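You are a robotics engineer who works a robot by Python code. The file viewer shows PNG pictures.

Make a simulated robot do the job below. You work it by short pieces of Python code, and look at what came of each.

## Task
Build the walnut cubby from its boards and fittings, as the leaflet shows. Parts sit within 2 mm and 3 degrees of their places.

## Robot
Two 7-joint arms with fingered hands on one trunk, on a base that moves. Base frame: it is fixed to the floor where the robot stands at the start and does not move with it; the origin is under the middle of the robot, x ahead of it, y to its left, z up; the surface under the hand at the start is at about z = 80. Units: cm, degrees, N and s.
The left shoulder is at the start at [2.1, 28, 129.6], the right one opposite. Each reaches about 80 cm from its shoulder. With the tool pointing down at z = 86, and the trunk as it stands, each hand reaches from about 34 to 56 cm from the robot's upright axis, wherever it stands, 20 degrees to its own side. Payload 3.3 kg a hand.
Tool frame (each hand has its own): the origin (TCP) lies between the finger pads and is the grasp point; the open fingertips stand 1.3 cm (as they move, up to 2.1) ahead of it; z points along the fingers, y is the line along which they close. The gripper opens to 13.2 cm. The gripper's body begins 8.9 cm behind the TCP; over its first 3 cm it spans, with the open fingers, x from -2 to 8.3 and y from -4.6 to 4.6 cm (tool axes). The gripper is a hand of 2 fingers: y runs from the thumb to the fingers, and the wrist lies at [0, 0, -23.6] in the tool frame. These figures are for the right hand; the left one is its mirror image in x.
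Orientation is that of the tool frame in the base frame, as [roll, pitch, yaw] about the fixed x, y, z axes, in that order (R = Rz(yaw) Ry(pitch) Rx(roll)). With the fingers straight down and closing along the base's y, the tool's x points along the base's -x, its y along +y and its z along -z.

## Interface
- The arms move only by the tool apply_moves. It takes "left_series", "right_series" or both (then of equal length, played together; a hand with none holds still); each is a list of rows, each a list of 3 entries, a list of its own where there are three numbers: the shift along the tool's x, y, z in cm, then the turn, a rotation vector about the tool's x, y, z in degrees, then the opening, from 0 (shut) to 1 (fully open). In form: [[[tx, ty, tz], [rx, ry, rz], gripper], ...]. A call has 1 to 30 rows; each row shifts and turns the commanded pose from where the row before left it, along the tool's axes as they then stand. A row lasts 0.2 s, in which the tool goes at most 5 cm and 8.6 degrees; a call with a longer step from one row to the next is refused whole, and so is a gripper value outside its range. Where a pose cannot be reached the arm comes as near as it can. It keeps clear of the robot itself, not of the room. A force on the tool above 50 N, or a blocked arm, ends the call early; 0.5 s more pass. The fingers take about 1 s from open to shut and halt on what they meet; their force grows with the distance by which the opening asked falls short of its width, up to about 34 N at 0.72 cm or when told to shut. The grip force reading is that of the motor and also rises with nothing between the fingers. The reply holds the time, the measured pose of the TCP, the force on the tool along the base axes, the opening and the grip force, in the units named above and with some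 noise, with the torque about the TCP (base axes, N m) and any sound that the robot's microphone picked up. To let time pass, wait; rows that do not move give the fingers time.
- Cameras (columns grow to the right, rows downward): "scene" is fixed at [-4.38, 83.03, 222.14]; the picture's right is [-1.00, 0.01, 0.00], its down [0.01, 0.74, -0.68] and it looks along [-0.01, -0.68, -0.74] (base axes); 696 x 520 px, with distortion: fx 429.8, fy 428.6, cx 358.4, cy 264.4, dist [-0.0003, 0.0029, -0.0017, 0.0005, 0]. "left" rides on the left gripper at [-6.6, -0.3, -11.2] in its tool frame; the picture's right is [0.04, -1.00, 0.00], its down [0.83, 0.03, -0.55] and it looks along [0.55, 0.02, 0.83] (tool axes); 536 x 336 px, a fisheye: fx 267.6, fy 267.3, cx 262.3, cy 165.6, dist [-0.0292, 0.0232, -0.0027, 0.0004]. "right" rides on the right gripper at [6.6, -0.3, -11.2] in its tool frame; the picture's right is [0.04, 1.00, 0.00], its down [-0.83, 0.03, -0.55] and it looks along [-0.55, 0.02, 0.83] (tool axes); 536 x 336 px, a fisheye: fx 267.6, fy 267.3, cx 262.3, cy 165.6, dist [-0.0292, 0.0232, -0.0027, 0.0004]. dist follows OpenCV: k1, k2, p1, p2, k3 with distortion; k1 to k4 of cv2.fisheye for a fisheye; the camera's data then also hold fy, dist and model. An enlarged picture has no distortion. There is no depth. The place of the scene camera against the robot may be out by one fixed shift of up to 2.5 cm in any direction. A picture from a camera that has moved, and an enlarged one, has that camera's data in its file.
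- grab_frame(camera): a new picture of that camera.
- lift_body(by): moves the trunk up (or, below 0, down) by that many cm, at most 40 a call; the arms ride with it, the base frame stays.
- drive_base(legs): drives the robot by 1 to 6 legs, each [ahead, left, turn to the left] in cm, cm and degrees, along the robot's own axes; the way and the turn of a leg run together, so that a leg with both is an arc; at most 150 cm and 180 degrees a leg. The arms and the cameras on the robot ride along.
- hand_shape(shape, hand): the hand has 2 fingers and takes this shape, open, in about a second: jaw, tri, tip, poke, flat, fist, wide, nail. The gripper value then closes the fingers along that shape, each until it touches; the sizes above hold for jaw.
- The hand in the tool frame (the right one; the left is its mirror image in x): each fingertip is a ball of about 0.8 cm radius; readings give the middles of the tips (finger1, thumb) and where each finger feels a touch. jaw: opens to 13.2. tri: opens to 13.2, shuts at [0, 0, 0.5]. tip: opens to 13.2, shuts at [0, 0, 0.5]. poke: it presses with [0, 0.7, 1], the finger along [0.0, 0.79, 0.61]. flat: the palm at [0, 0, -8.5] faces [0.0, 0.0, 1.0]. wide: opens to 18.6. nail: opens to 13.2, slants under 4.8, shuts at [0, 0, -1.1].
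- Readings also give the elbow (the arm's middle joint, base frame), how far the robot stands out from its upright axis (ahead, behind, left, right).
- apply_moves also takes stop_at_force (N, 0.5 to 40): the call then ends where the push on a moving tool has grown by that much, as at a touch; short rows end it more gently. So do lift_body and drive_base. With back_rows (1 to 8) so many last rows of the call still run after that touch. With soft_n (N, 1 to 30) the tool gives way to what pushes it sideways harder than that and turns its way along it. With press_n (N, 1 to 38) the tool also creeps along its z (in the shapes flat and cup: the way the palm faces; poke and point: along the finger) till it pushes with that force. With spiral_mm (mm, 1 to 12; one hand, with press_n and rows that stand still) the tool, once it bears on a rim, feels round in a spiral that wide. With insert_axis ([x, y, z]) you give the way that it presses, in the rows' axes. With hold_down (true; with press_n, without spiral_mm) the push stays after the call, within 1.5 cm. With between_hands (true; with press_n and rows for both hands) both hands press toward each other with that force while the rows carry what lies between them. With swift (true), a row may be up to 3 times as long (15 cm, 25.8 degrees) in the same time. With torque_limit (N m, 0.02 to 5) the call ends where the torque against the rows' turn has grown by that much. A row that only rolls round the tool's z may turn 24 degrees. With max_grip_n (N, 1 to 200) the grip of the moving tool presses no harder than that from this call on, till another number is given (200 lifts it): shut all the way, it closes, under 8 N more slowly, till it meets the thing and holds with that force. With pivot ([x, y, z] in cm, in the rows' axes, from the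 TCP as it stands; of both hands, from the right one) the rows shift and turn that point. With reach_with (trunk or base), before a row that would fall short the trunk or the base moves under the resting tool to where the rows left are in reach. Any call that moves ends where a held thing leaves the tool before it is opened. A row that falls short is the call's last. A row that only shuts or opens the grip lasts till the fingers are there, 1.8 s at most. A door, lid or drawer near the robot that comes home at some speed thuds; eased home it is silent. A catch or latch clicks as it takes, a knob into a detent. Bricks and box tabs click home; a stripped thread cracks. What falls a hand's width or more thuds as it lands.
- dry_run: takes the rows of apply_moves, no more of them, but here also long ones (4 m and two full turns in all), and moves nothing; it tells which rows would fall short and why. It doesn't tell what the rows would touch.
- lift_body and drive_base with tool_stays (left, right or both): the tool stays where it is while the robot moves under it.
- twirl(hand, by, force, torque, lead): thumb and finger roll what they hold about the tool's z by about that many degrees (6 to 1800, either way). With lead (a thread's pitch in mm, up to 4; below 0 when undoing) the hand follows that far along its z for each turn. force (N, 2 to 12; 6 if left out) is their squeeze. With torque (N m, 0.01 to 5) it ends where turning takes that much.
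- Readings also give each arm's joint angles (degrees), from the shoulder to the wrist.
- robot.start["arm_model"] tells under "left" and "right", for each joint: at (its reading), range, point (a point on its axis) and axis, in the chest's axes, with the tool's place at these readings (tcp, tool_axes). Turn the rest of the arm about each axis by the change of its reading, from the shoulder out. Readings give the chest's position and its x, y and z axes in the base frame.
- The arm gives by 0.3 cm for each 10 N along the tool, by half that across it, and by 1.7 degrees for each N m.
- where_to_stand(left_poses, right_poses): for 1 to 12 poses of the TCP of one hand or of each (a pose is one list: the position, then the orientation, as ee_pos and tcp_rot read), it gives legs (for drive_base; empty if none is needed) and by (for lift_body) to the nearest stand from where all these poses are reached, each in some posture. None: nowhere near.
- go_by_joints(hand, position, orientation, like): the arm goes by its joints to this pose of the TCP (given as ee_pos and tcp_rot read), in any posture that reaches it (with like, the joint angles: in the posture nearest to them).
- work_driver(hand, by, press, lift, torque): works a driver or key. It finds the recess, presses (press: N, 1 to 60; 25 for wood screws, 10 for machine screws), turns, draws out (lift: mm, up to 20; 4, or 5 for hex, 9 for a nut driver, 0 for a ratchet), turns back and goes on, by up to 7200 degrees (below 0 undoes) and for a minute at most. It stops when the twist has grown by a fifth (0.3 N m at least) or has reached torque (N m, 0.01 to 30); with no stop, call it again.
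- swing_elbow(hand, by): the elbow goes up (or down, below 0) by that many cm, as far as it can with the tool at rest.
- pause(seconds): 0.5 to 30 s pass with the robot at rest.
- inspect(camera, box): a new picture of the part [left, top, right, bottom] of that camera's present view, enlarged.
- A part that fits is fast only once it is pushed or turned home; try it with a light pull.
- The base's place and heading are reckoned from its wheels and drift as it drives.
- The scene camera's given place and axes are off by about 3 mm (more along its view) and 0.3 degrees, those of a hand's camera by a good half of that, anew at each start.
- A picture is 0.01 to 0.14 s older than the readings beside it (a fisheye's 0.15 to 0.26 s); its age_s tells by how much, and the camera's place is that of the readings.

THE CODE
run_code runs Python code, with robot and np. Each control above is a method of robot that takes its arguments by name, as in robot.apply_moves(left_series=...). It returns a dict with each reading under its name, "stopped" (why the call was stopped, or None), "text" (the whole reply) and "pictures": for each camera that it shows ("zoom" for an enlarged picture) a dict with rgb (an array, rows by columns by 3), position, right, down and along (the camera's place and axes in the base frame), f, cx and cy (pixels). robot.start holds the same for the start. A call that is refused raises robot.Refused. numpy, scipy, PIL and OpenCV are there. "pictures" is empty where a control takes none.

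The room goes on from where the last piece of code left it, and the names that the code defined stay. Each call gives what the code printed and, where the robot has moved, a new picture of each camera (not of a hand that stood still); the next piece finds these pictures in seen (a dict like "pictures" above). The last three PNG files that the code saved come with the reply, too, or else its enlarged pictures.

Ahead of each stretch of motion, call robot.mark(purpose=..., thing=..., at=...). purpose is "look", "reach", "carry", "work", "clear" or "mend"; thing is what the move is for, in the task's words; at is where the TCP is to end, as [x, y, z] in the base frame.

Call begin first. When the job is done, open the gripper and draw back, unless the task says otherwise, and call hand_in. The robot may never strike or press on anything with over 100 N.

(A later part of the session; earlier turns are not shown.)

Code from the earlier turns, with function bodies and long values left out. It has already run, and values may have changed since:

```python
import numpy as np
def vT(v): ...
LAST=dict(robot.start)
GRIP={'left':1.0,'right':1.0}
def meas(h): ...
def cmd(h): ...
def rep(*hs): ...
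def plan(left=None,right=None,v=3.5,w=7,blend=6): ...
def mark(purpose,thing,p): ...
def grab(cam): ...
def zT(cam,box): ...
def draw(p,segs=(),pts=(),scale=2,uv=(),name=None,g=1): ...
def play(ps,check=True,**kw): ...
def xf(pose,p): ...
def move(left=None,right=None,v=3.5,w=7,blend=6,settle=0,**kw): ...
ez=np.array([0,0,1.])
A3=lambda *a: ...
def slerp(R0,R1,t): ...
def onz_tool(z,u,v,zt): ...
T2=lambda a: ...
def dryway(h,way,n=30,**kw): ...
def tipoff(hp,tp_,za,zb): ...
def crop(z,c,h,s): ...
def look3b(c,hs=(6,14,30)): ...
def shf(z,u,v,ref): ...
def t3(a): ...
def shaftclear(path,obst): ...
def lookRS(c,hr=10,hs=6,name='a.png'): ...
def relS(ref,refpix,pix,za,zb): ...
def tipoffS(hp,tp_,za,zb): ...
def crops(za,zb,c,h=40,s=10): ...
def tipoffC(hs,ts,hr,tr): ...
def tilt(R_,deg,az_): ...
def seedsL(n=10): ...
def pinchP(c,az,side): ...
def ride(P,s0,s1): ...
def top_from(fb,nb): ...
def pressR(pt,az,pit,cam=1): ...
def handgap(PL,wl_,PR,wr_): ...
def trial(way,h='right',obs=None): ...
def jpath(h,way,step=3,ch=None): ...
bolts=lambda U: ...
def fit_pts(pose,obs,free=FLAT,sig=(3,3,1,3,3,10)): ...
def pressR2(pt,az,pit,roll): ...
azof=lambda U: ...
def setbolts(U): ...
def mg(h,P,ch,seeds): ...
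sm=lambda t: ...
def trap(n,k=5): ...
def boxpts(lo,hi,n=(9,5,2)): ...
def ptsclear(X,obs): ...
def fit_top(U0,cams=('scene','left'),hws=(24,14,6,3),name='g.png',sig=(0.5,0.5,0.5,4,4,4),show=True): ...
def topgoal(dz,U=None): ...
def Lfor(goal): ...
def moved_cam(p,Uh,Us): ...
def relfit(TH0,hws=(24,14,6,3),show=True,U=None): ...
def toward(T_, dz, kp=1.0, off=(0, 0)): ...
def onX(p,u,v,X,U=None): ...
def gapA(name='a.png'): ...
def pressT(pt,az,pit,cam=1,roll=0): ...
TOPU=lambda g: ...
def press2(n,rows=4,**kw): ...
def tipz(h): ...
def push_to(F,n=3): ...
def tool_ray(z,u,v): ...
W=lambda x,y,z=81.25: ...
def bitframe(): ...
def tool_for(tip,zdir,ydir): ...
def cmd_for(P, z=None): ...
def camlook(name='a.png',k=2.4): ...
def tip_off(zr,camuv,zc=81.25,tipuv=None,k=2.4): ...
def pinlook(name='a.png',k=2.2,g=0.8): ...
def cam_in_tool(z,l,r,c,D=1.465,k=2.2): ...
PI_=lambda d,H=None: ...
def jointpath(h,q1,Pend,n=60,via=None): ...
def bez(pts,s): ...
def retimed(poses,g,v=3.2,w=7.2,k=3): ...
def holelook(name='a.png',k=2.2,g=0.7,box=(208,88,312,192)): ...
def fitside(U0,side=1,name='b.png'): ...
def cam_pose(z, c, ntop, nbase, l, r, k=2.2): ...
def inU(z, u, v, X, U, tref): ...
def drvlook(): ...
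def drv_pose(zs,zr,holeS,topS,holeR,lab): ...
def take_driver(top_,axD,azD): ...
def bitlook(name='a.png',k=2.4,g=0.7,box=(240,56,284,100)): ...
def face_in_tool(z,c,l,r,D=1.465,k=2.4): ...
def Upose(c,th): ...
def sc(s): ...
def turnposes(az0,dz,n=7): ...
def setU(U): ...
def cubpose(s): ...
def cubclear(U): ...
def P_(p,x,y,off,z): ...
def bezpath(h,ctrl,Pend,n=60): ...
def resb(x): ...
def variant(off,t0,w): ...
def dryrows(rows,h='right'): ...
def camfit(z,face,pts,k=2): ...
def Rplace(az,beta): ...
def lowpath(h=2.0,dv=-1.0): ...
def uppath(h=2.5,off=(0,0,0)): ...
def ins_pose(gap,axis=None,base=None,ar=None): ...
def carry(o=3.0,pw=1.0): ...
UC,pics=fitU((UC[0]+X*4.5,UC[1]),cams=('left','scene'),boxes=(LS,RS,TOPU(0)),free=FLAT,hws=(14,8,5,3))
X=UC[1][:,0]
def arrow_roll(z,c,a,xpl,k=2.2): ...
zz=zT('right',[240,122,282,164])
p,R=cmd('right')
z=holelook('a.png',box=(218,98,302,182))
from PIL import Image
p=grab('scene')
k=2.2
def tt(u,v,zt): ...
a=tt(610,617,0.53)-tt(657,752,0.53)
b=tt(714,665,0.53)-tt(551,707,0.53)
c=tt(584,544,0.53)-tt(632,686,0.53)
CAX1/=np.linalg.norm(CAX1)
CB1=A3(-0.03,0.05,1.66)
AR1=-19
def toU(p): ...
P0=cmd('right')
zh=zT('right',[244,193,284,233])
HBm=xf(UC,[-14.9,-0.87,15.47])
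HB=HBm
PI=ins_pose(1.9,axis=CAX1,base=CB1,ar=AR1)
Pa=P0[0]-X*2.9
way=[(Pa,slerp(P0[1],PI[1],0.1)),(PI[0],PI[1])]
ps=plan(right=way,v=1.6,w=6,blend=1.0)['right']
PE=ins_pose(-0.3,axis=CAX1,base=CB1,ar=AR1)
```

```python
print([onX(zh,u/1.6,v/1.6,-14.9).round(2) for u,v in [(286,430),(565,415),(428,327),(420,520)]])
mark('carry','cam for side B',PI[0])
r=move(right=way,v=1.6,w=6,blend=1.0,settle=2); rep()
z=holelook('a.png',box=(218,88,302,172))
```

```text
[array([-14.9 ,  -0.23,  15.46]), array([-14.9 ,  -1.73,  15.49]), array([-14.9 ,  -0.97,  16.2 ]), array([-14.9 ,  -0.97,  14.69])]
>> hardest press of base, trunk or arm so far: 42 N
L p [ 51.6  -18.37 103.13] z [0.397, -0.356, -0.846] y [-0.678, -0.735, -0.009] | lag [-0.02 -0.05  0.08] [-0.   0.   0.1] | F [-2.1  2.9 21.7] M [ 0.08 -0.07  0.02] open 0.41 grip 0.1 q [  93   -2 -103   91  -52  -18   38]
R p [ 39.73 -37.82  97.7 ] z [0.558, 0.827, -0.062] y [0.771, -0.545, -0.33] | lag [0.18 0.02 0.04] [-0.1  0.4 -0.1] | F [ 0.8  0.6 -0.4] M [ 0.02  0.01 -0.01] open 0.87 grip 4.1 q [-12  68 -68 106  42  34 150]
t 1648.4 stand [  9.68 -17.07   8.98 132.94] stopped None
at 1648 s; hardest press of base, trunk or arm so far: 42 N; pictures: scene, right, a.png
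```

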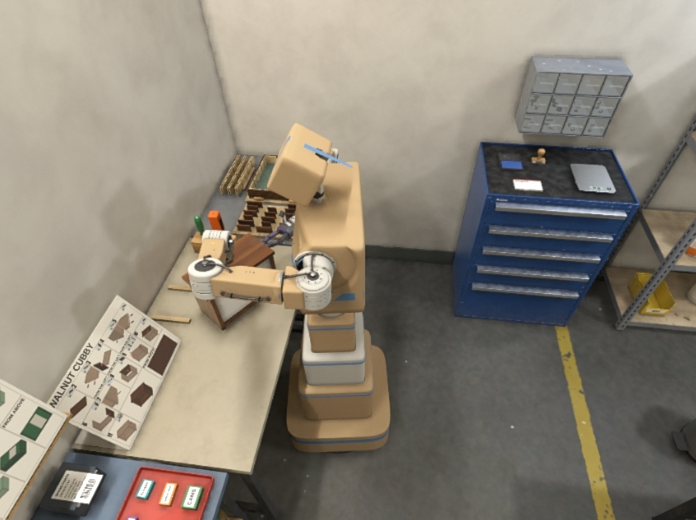

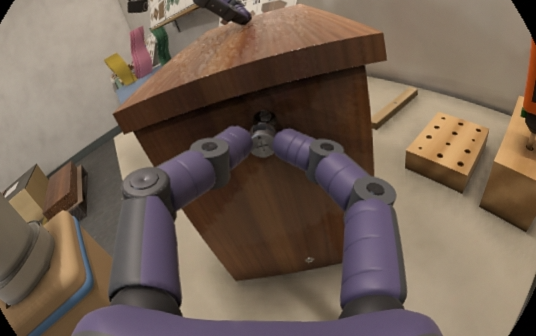

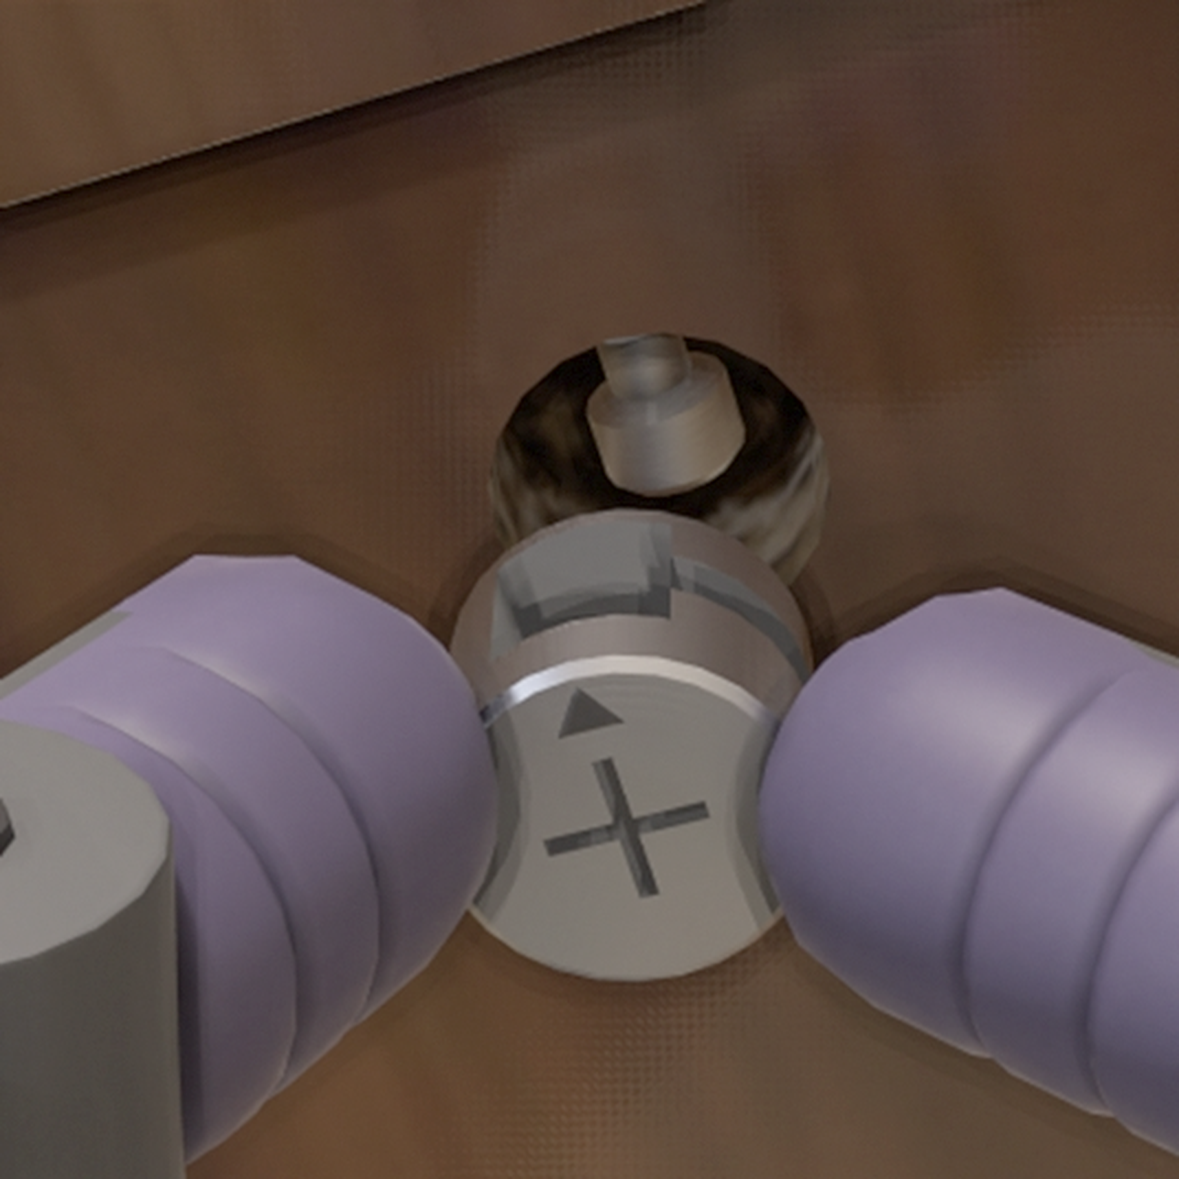

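```python
z=holelook('a.png',box=(218,88,302,172))
pts=[(492,480),(500,430),(535,378),(598,342),(665,333),(735,348),(795,395),(826,455),(830,490),(818,545),(795,582),(500,540)]
from scipy.optimize import least_squares as _ls
def circ(P):
    s=_ls(lambda x:np.hypot(P[:,0]-x[0],P[:,1]-x[1])-x[2],[P[:,0].mean(),P[:,1].mean(),0.75]); return s.x.round(3),np.abs(s.fun).max().round(3)
for Xw in(-15.1,-14.9,-14.7):
    P=np.array([onX(z,u/k,v/k,Xw)[1:] for u,v in pts]); print(Xw,circ(P))
Pm=meas('right')
bp=[(452,640),(475,580),(540,527),(625,508),(700,522),(765,565),(805,630)]
for zt in(1.5,1.6,1.7):
    P=np.array([tt(u,v,zt)[:2] for u,v in bp]); c_=circ(P); print('base',zt,c_,toU(xf(Pm,A3(c_[0][0],c_[0][1],zt))).round(2))
fp=[(485,728),(550,684),(625,672),(700,684),(775,725),(470,907),(540,961),(630,980),(715,963),(780,920)]
for zt in(0.45,0.55,0.65):
    P=np.array([tt(u,v,zt)[:2] for u,v in fp]); c_=circ(P); print('face',zt,c_,tt(627,828,zt).round(2),toU(xf(Pm,A3(c_[0][0],c_[0][1],zt))).round(2))
a=toU(xf(Pm,tt(602,762,0.55)))-toU(xf(Pm,tt(649,894,0.55))); print('arrow in U',a,np.degrees(np.arctan2(a[1],a[2])))
print('bolt neck/head',onX(z,643/k,350/k,-14.2),onX(z,667/k,430/k,-14.3))
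```

```text
-15.1 (array([-0.95, 15.7 ,  0.74]), np.float64(0.014))
-14.9 (array([-0.93, 15.59,  0.75]), np.float64(0.014))
-14.7 (array([-0.9 , 15.49,  0.76]), np.float64(0.014))
base 1.5 (array([0.03, 0.03, 0.72]), np.float64(0.008)) [-16.84  -1.01  15.57]
base 1.6 (array([-0.03,  0.04,  0.72]), np.float64(0.008)) [-16.74  -0.99  15.52]
base 1.7 (array([-0.08,  0.04,  0.73]), np.float64(0.008)) [-16.65  -0.98  15.46]
face 0.45 (array([-0.09,  0.04,  0.68]), np.float64(0.017)) [-0.08  0.03  0.45] [-17.9   -1.    15.53]
face 0.55 (array([-0.14,  0.04,  0.68]), np.float64(0.017)) [-0.13  0.03  0.55] [-17.8   -0.98  15.47]
face 0.65 (array([-0.2 ,  0.05,  0.69]), np.float64(0.017)) [-0.19  0.04  0.65] [-17.7   -0.96  15.41]
arrow in U [0.04 0.   0.6 ] 0.2087103498217331
bolt neck/head [-14.2   -0.96  15.93] [-14.3   -0.96  15.57]
at 1648 s; hardest press of base, trunk or arm so far: 42 N; pictures: a.png
```

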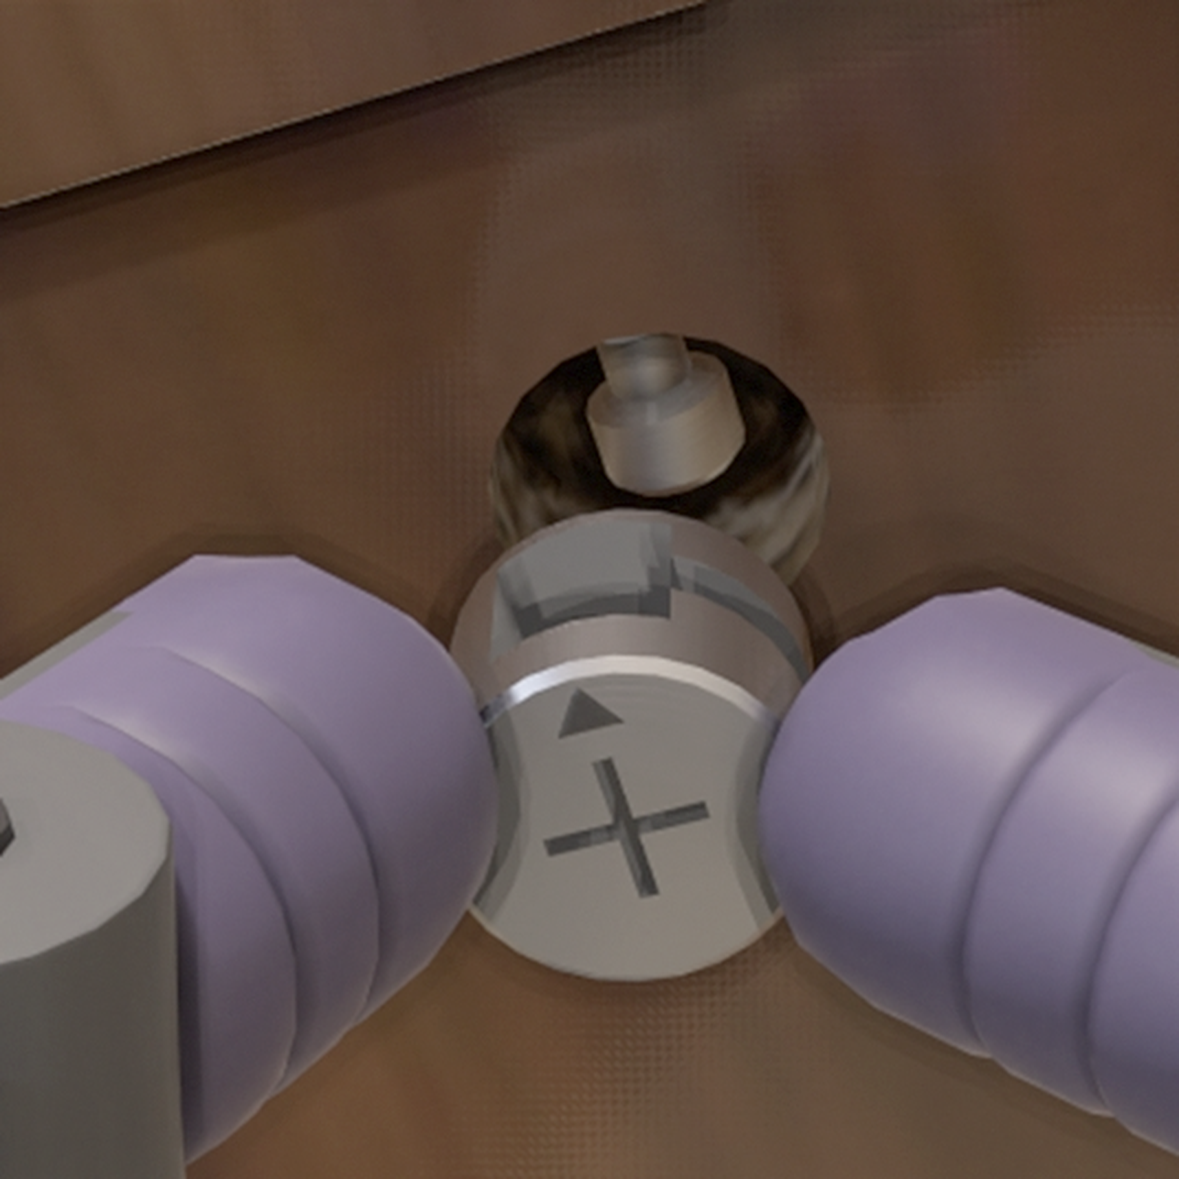

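```python
HB=xf(UC,[-14.9,-0.93,15.59])
p0,R0=cmd('right'); d=UC[1]@A3(1.58,0.06,0.07)
mark('carry','cam for side B',p0+d)
g=GRIP['right']
r=play({'right':[(p0+d*0.6,R0,g),(p0+d,R0,g),(p0+d,R0,g),(p0+d,R0,g)]},check=False); rep('right')
z=holelook('a.png',box=(218,88,302,172))
```

```text
>> hardest press of base, trunk or arm so far: 42 N
R p [ 40.41 -36.6   97.98] z [0.558, 0.827, -0.063] y [0.771, -0.545, -0.328] | lag [-0.   -0.09  0.25] [-0.2  0.3 -0.1] | F [-1.5  0.5 -0.8] M [0.   0.   0.03] open 0.86 grip 4.3 q [-10  68 -67 107  40  32 148]
t 1649.3 stand [  9.68 -17.07   8.98 132.94] stopped None
at 1649 s; hardest press of base, trunk or arm so far: 42 N; pictures: scene, right, a.png
```

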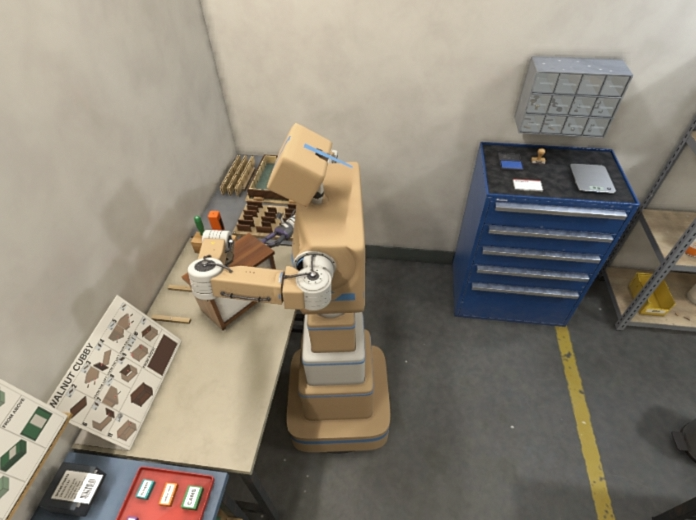

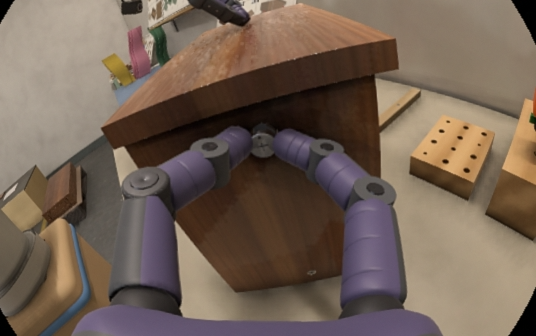

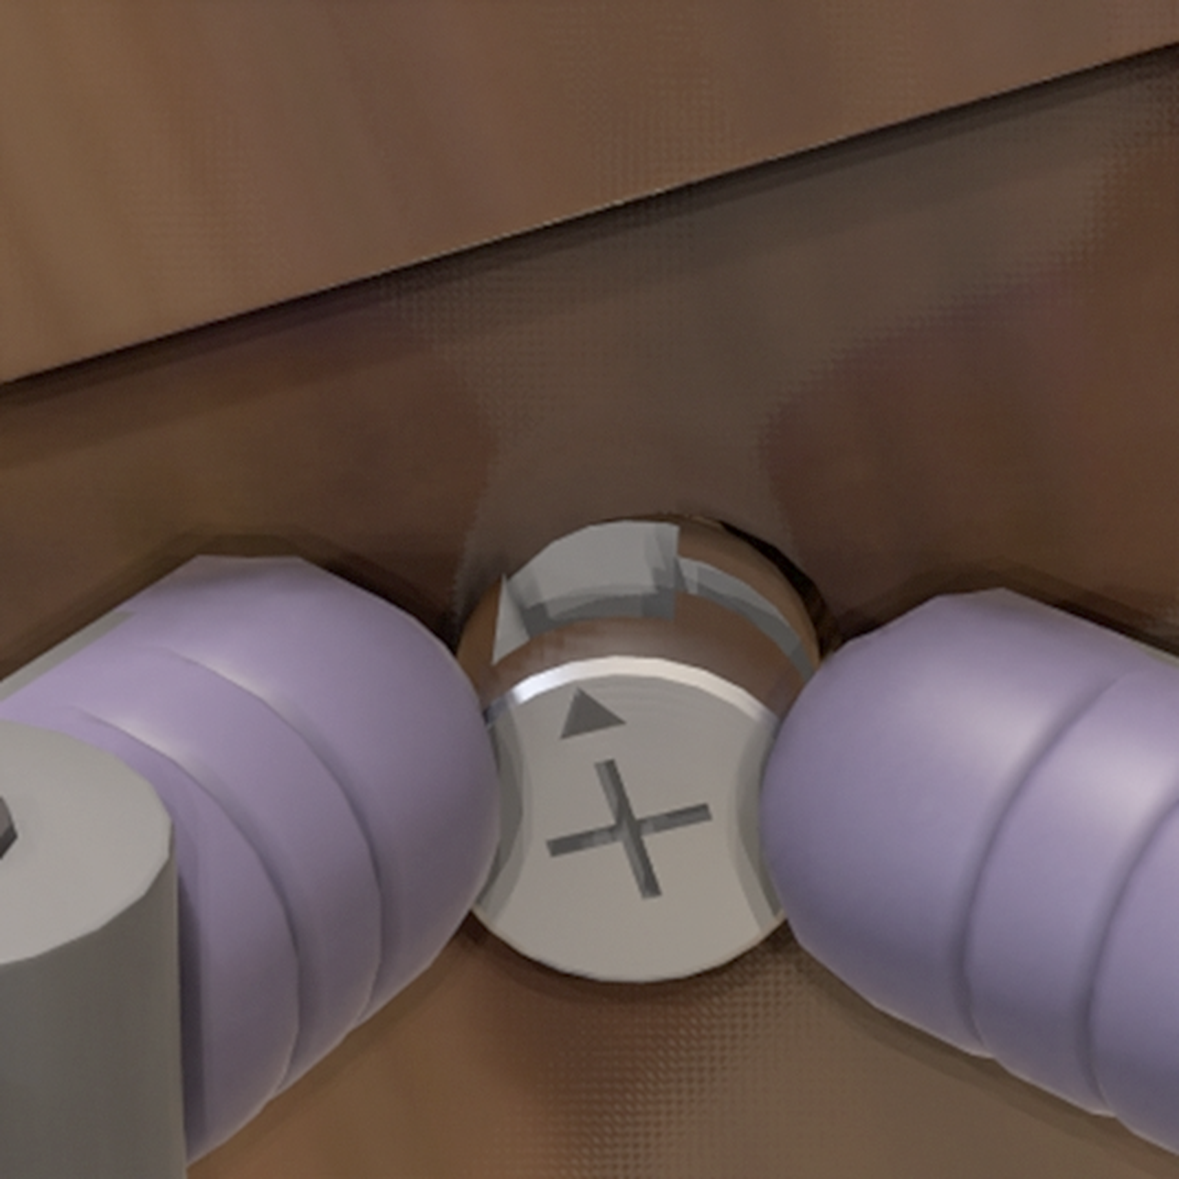

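```python
z2=zT('right',[243,115,285,157]); draw(z2,scale=2.2,name='a.png',g=0.55)
Pm=meas('right'); print(toU(xf(Pm,A3(-0.04,0.05,1.62))))
pts=[(510,575),(555,540),(620,520),(690,514),(745,528),(795,565),(822,600),(828,635)]
for Xw in(-15.3,-15.1,-14.9):
    P=np.array([onX(z,u/k,v/k,Xw)[1:] for u,v in pts]); print(Xw,circ(P))
print(LAST['text'][:1500])
```

```text
[-15.34  -0.86  15.77]
-15.3 (array([-1.05, 15.91,  0.71]), np.float64(0.021))
-15.1 (array([-1.02, 15.8 ,  0.72]), np.float64(0.021))
-14.9 (array([-0.99, 15.68,  0.73]), np.float64(0.021))
clock: 1649.3
left_ee_pos: [49.14, -24.89, 103.14]
left_tcp_rot: [-179.4, -32.2, -50.4]
left_wrist_force: [-1.6, 2.0, 21.8]
left_mean force: [-2.08, 3.15, 22.11]
left_still pressing with: 22
left_ft_torque: [0.04, -0.12, 0.05]
left_opening: 0.34
left_grip_force: 0.1
left_shape: jaw
left_fingertips: [[-0.07, 0.86, 0.58], [-0.03, -1.01, 0.42]]
left_touch: [[-0.5, 0.82, 1.44], [-0.51, -1.06, 1.43]]
left_joint angles: [93.2, -2.3, -103.2, 90.7, -51.8, -18.3, 37.5]
left_elbow: [38.12, 6.82, 133.9]
right_ee_pos: [35.73, -41.53, 97.98]
right_tcp_rot: [-100.8, -70.5, -31.2]
right_wrist_force: [-1.4, 0.7, -0.8]
right_mean force: [0.48, 0.13, -0.24]
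right_ft_torque: [0.0, 0.0, 0.03]
right_opening: 0.86
right_grip_force: 4.3
right_shape: tip
right_fingertips: [[-0.02, 1.39, 0.45], [0.06, -1.19, 0.46]]
right_touch: [[-0.13, 0.8, 0.6], [-0.25, -0.6, 0.61]]
right_joint angles: [-9.7, 67.5, -67.4, 106.6, 39.7, 32.1, 148.5]
right_elbow: [10.1, -71.63, 119.6]
right joints allow a turn about the tool's z of: [20.0, -320.0]
trunk travel left (down, up): [-61.2, 14.9]
robot x, y, heading: [7.76, -18.21, 1.6]
stands out: [45.0, 31.0, 33.3, 61.0]
chest position: [7.79, -18.09, 132.94]
chest axes: [[0.9996, 0.0279, -0.0046], [-0.0279, 0.9996, 0.0013], [0.0046, -0.0011, 1.0]]
hardest press of base, trunk or arm so far: 42 N
stops so far: 5, the hardest at 51 N
at 1649 s; hardest press of base, trunk or arm so far: 42 N; pictures: a.png
```

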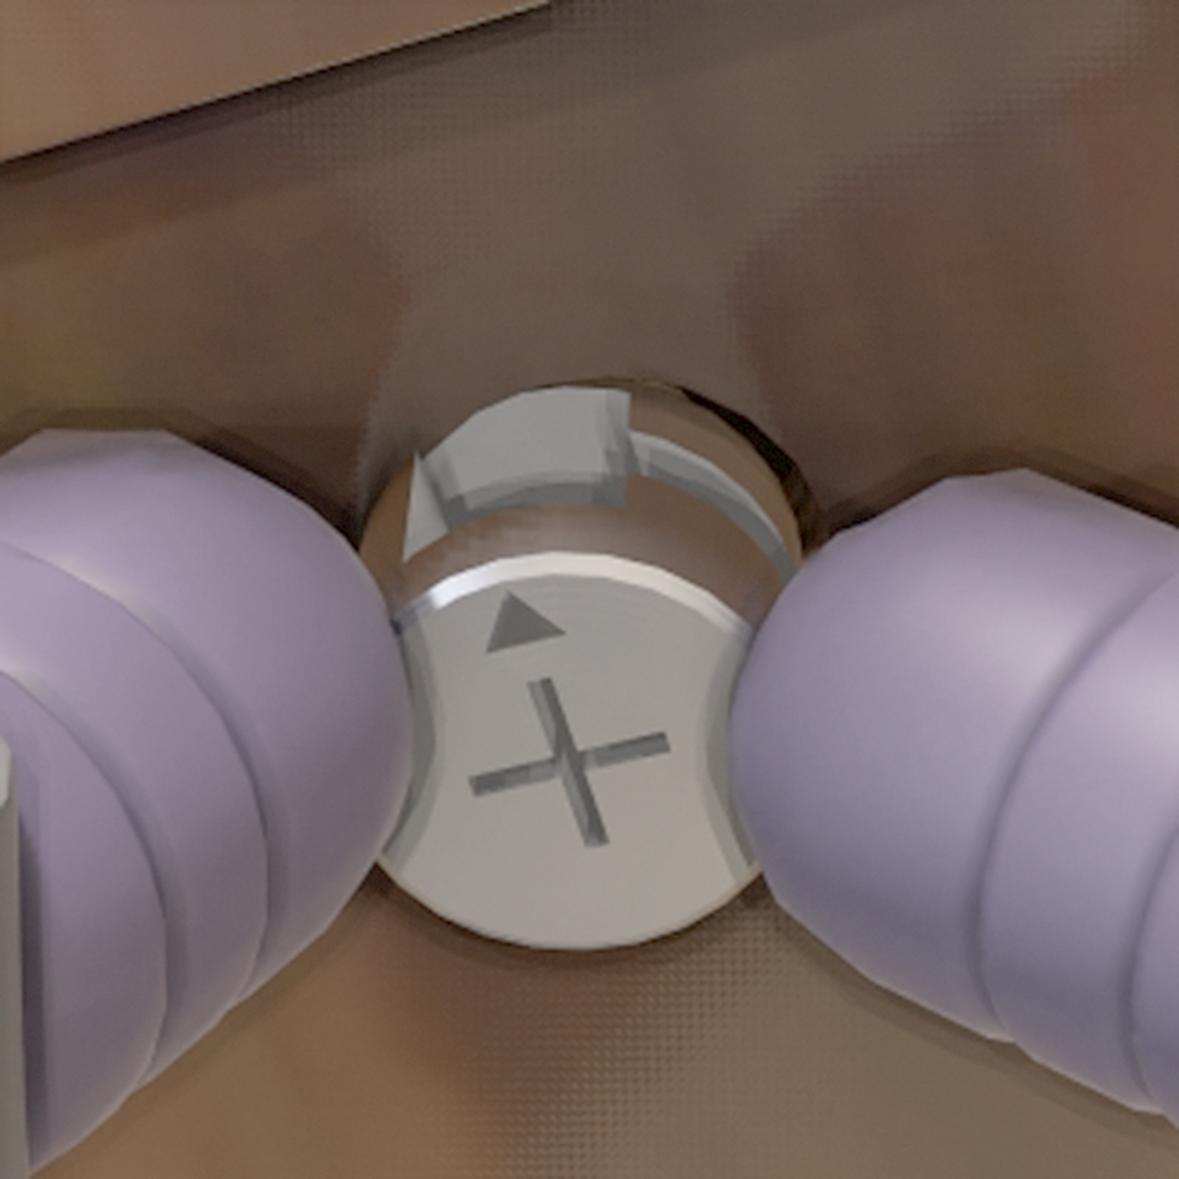

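```python
P=np.array([onX(z2,u/k,v/k,-14.9)[1:] for u,v in [(683,388),(745,417),(790,460),(815,500),(820,535)]])
s=_ls(lambda x:np.hypot(P[:,0]-x[0],P[:,1]-x[1])-0.75,[-0.95,15.6]); print(s.x,s.fun.round(3))
bp=[(362,545),(400,465),(480,407),(560,385),(640,380),(720,412),(780,470),(805,540)]
for zt in(1.62,):
    Pb=np.array([onz_tool(z2,u/k,v/k,zt)[:2] for u,v in bp]); c_=circ(Pb); cb=toU(xf(Pm,A3(c_[0][0],c_[0][1],zt))); print('base',zt,c_,cb.round(2))
p0,R0=cmd('right'); d=UC[1]@A3(0.28,-0.1,-0.15)
r=play({'right':[(p0+d,R0,g)]*3},check=False); rep('right')
Pm=meas('right'); print(toU(xf(Pm,A3(-0.04,0.05,1.62))))
z2=zT('right',[243,115,285,157]); draw(z2,scale=2.2,name='a.png',g=0.55)
```

```text
[-0.98 15.67] [-0.01  0.    0.    0.01 -0.01]
base 1.62 (array([-0.08,  0.1 ,  0.75]), np.float64(0.017)) [-15.34  -0.89  15.72]
>> hardest press of base, trunk or arm so far: 42 N
R p [ 40.67 -36.47  97.67] z [0.557, 0.828, -0.061] y [0.772, -0.544, -0.328] | lag [ 0.01 -0.13  0.09] [-0.1  0.2  0. ] | F [-3.4 -2.9  2.6] M [0.03 0.02 0.04] open 0.85 grip 3.8 q [ -9  67 -67 106  39  32 149]
t 1650.0 stand [  9.67 -17.07   8.98 132.94] stopped None
[-15.08  -0.99  15.47]
at 1650 s; hardest press of base, trunk or arm so far: 42 N; pictures: scene, a.png
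```

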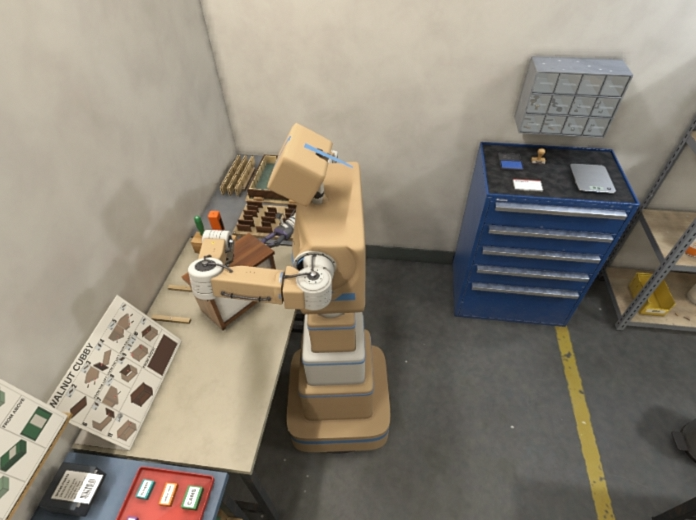

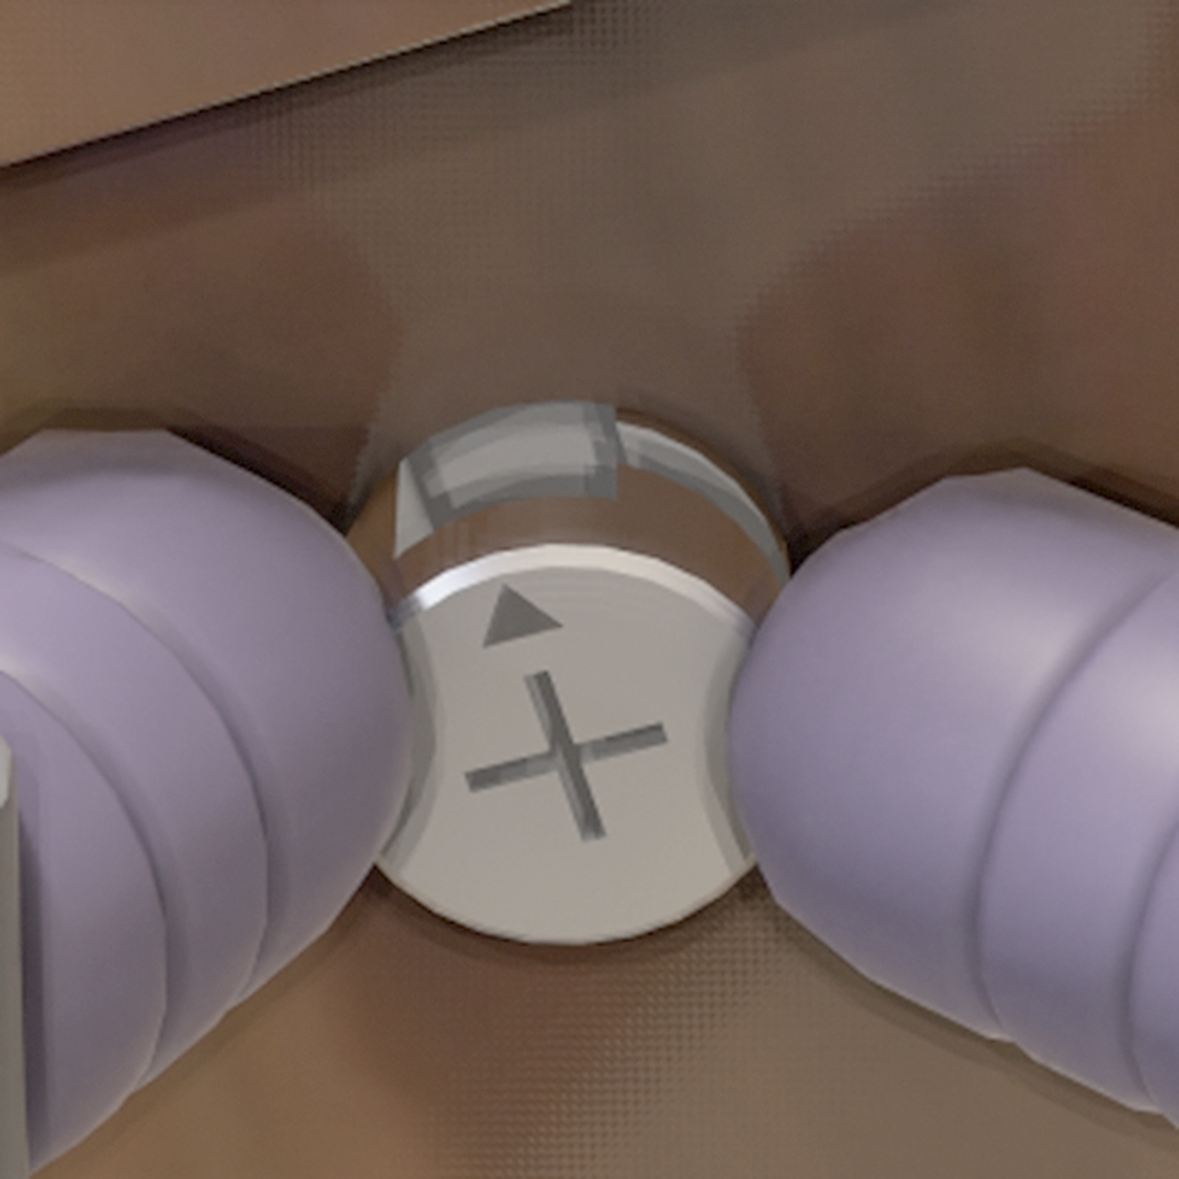

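```python
for kx in LAST:
    if kx.startswith('right_') and any(s in kx for s in('touch','tips','force','torque')): print(kx,LAST[kx])
print(UC[1].T@vT(LAST['right_mean force']) if 'right_mean force' in LAST else None)
z2=zT('right',[243,115,285,157]); draw(z2,scale=2.2,name='a.png',g=0.55)
z3=zT('right',[213,85,313,185]); draw(z3,scale=2.2,name='b.png',g=0.55)
ep=[(345,535),(400,463),(437,437),(500,410),(575,402),(615,407),(690,436),(750,490),(785,555)]
for zt in(1.2,1.3,1.4,1.5):
    Pb=np.array([onz_tool(z2,u/k,v/k,zt)[:2] for u,v in ep]); s=_ls(lambda x:np.hypot(Pb[:,0]-x[0],Pb[:,1]-x[1])-0.75,[0,0]); print(zt,circ(Pb),s.x.round(3),np.abs(s.fun).max().round(3))
print('face',onz_tool(z2,565/k,757/k,0.55))
```

```text
right_wrist_force [-3.7, -2.4, 2.6]
right_ft_torque [0.03, 0.02, 0.04]
right_grip_force 3.8
right_fingertips [[-0.02, 1.39, 0.45], [0.06, -1.19, 0.46]]
right_mean force [-2.42, -1.83, 2.69]
right_touch [[-0.06, 0.82, 0.55], [0.02, -0.83, 0.84]]
[-2.98  0.55  2.69]
1.2 (array([0.04, 0.01, 0.74]), np.float64(0.005)) [0.02 0.01] 0.007
1.3 (array([-0.01,  0.01,  0.74]), np.float64(0.005)) [-0.02  0.01] 0.005
1.4 (array([-0.07,  0.02,  0.75]), np.float64(0.005)) [-0.07  0.02] 0.005
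1.5 (array([-0.12,  0.02,  0.76]), np.float64(0.005)) [-0.11  0.02] 0.008
face [-0.12  0.03  0.55]
at 1650 s; hardest press of base, trunk or arm so far: 42 N; pictures: a.png, b.png
```

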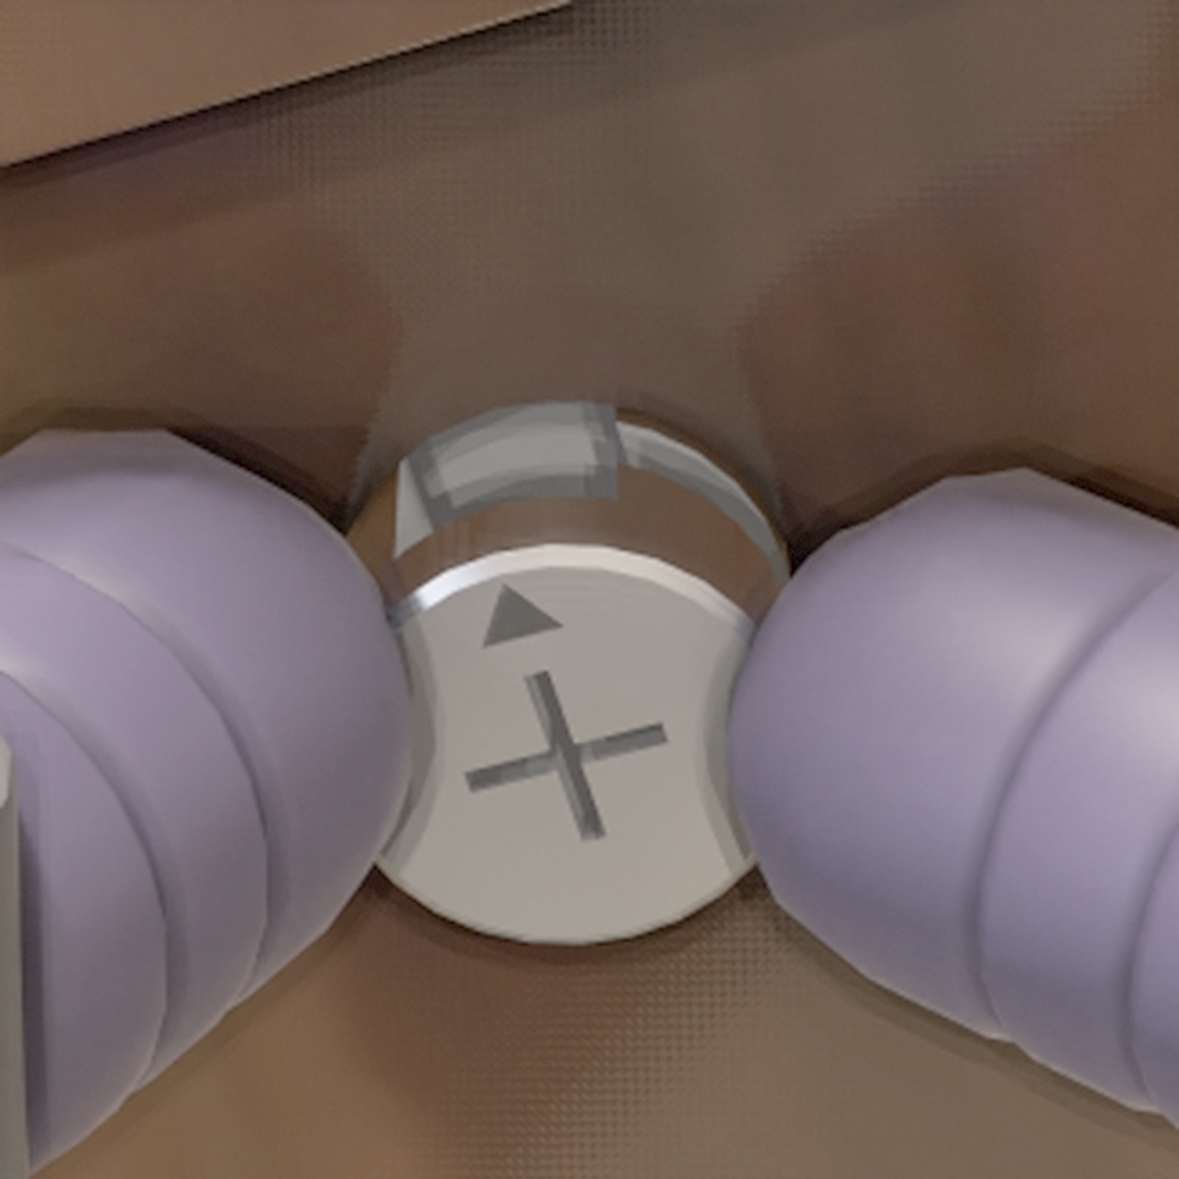

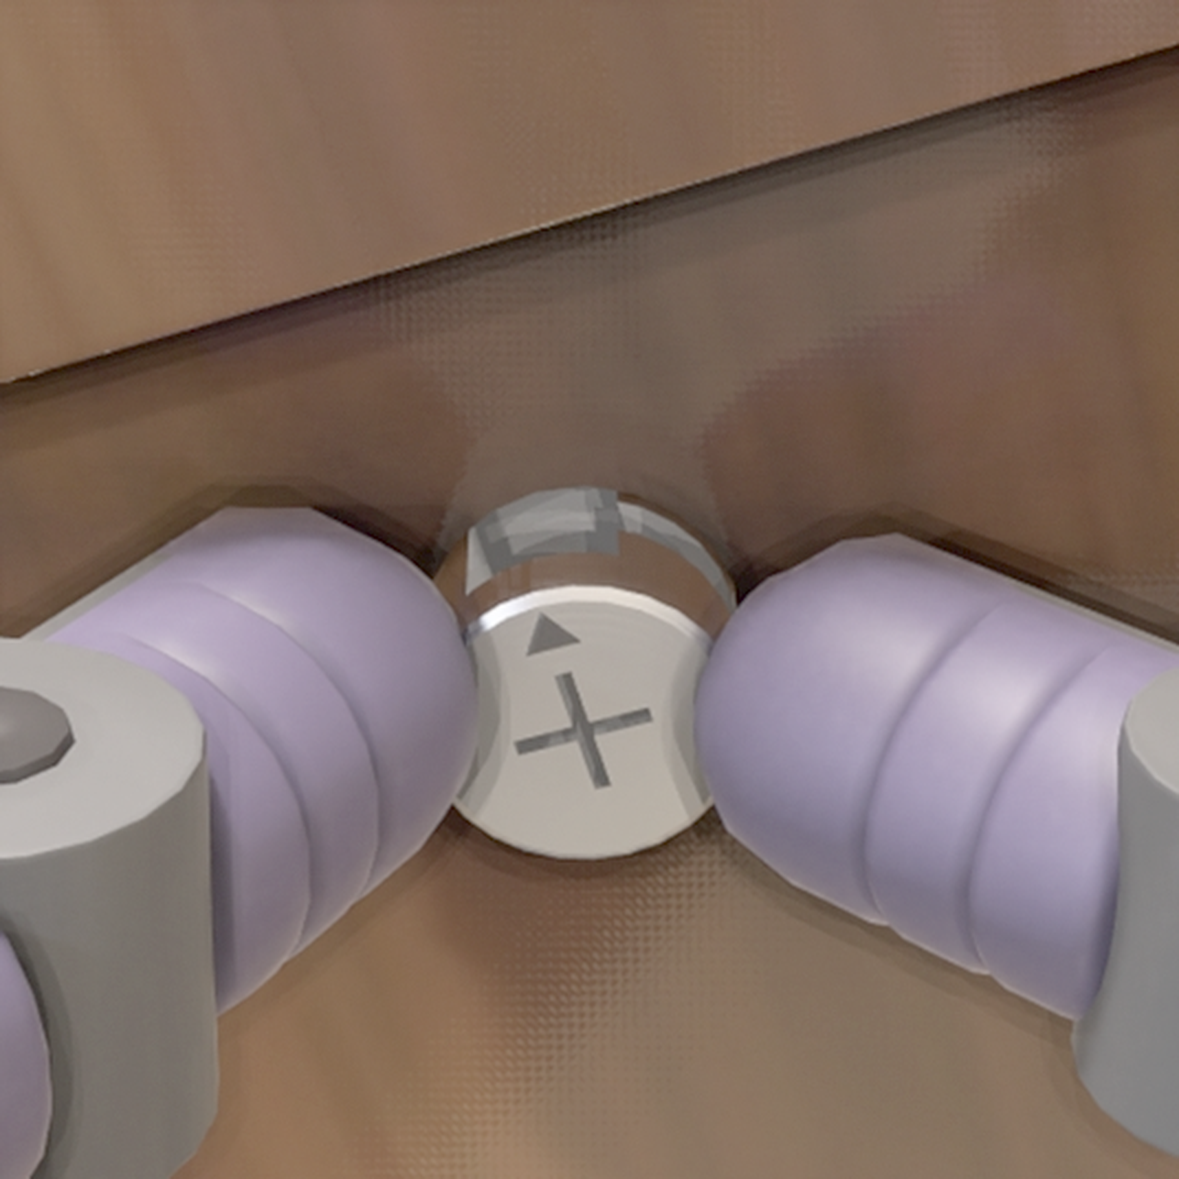

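```python
p0,R0=cmd('right'); d=-X*0.28
mark('work','cam for side B',p0+d)
r=play({'right':[(p0,R0,g),(p0,R0,g),(p0+d*0.5,R0,g),(p0+d,R0,g),(p0+d,R0,g),(p0+d,R0,g)]},check=False,max_grip_n=1); rep('right')
def camstate(name='a.png'):
    for kx in LAST:
        if kx.startswith('right_') and any(s in kx for s in('touch','tips','grip')): print(kx,LAST[kx])
    print('F in U',UC[1].T@vT(LAST['right_mean force']) if 'right_mean force' in LAST else None,'TCP in U',toU(meas('right')[0]))
    z2=zT('right',[243,115,285,157]); draw(z2,scale=2.2,name=name,g=0.55); return z2
z2=camstate()
```

```text
>> hardest press of base, trunk or arm so far: 42 N
R p [ 40.6  -36.52  97.77] z [0.559, 0.827, -0.061] y [0.771, -0.545, -0.328] | lag [0.1  0.05 0.19] [-0.1  0.2 -0.1] | F [ 0.7 -0.2  2.8] M [0.04 0.02 0.01] open 0.78 grip 1.1 q [-10  67 -67 106  40  32 149]
t 1651.3 stand [  9.68 -17.07   8.98 132.94] stopped None
right_grip_force 1.1
right_fingertips [[0.01, 1.41, 0.6], [0.0, -1.28, 0.44]]
right_touch [[-0.07, 0.78, 0.69], [-0.19, -0.55, 0.65]]
F in U [-0.13 -0.21  1.85] TCP in U [-16.77  -0.96  15.72]
at 1651 s; hardest press of base, trunk or arm so far: 42 N; pictures: scene, a.png
```

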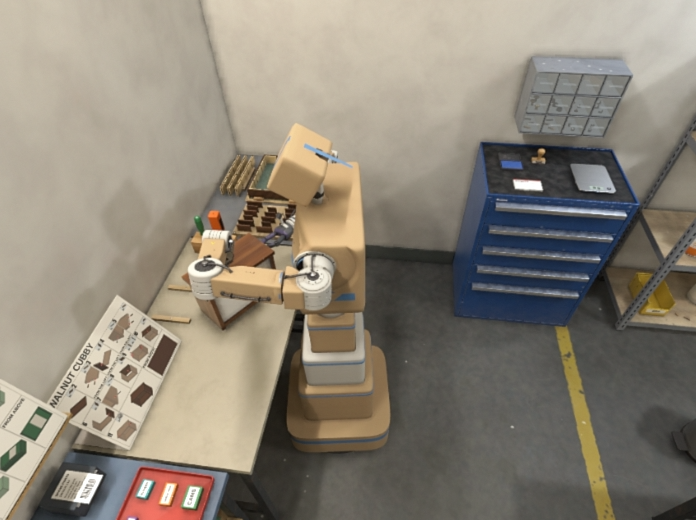

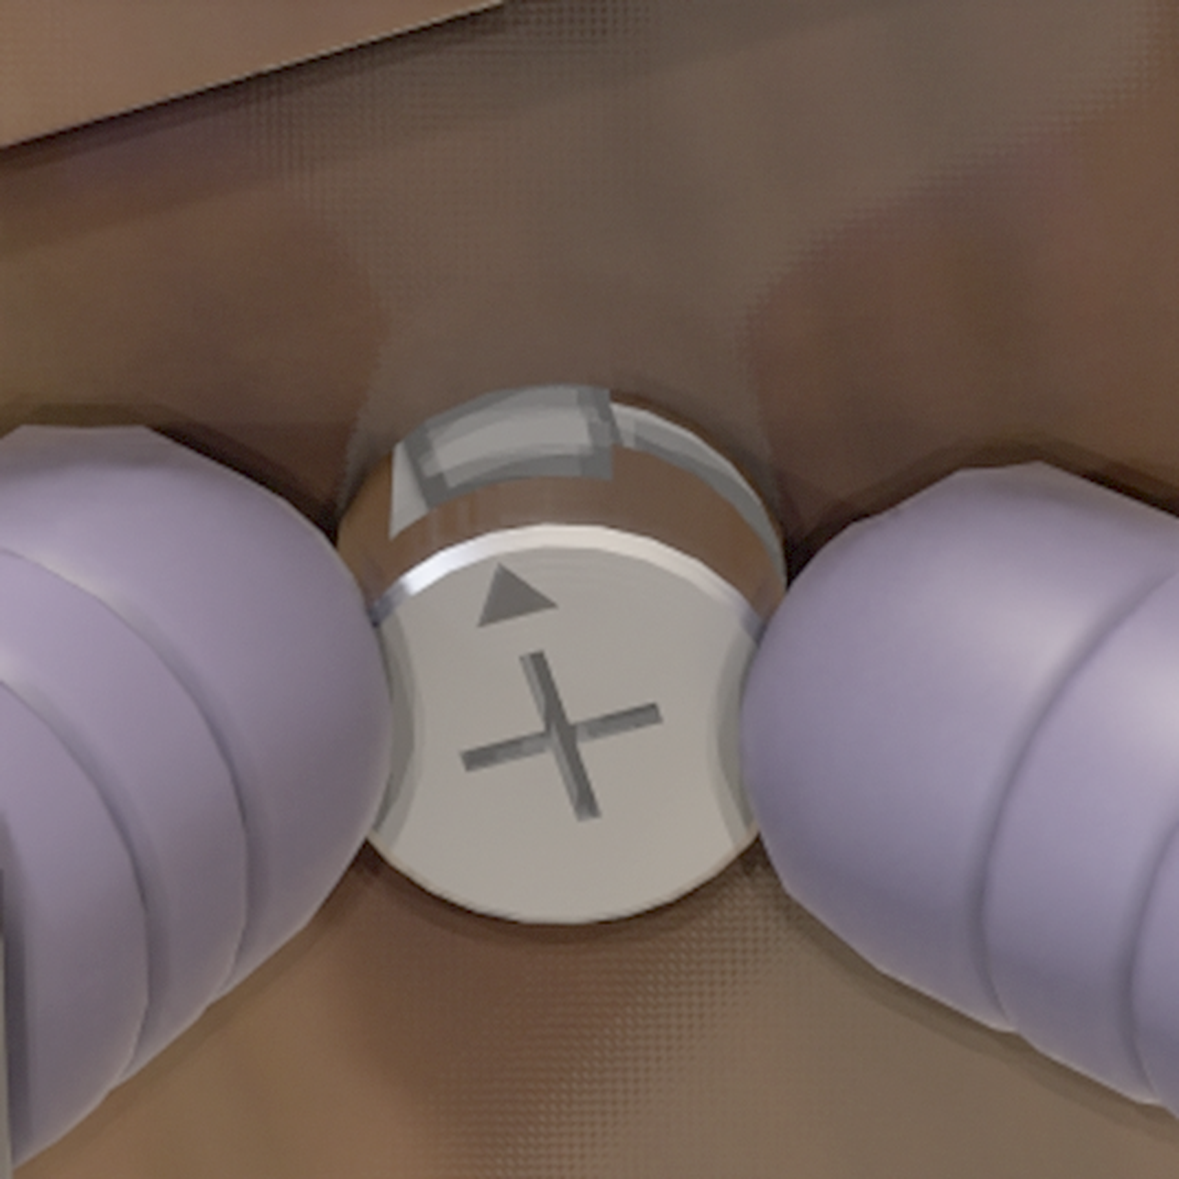

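```python
p0,R0=cmd('right'); d=-X*0.3+ez*0.04
r=play({'right':[(p0+d*0.5,R0,g),(p0+d,R0,g),(p0+d,R0,g),(p0+d,R0,g)]},check=False); rep('right')
z2=camstate()
```

```text
>> hardest press of base, trunk or arm so far: 42 N
R p [ 40.35 -36.9   97.66] z [0.558, 0.827, -0.063] y [0.771, -0.545, -0.328] | lag [ 0.02 -0.08  0.04] [-0.2  0.3 -0.1] | F [-1.1 -0.7 -0.2] M [0.   0.04 0.  ] open 0.69 grip 0.9 q [-10  67 -67 106  40  33 149]
t 1652.2 stand [  9.67 -17.07   8.98 132.94] stopped None
right_grip_force 0.9
right_fingertips [[0.04, 1.23, 0.49], [-0.03, -1.07, 0.57]]
right_touch [[0.02, 0.8, 1.14], [0.04, -0.78, 0.99]]
F in U [-0.42 -0.17 -0.21] TCP in U [-17.23  -0.97  15.61]
at 1652 s; hardest press of base, trunk or arm so far: 42 N; pictures: scene, a.png
```

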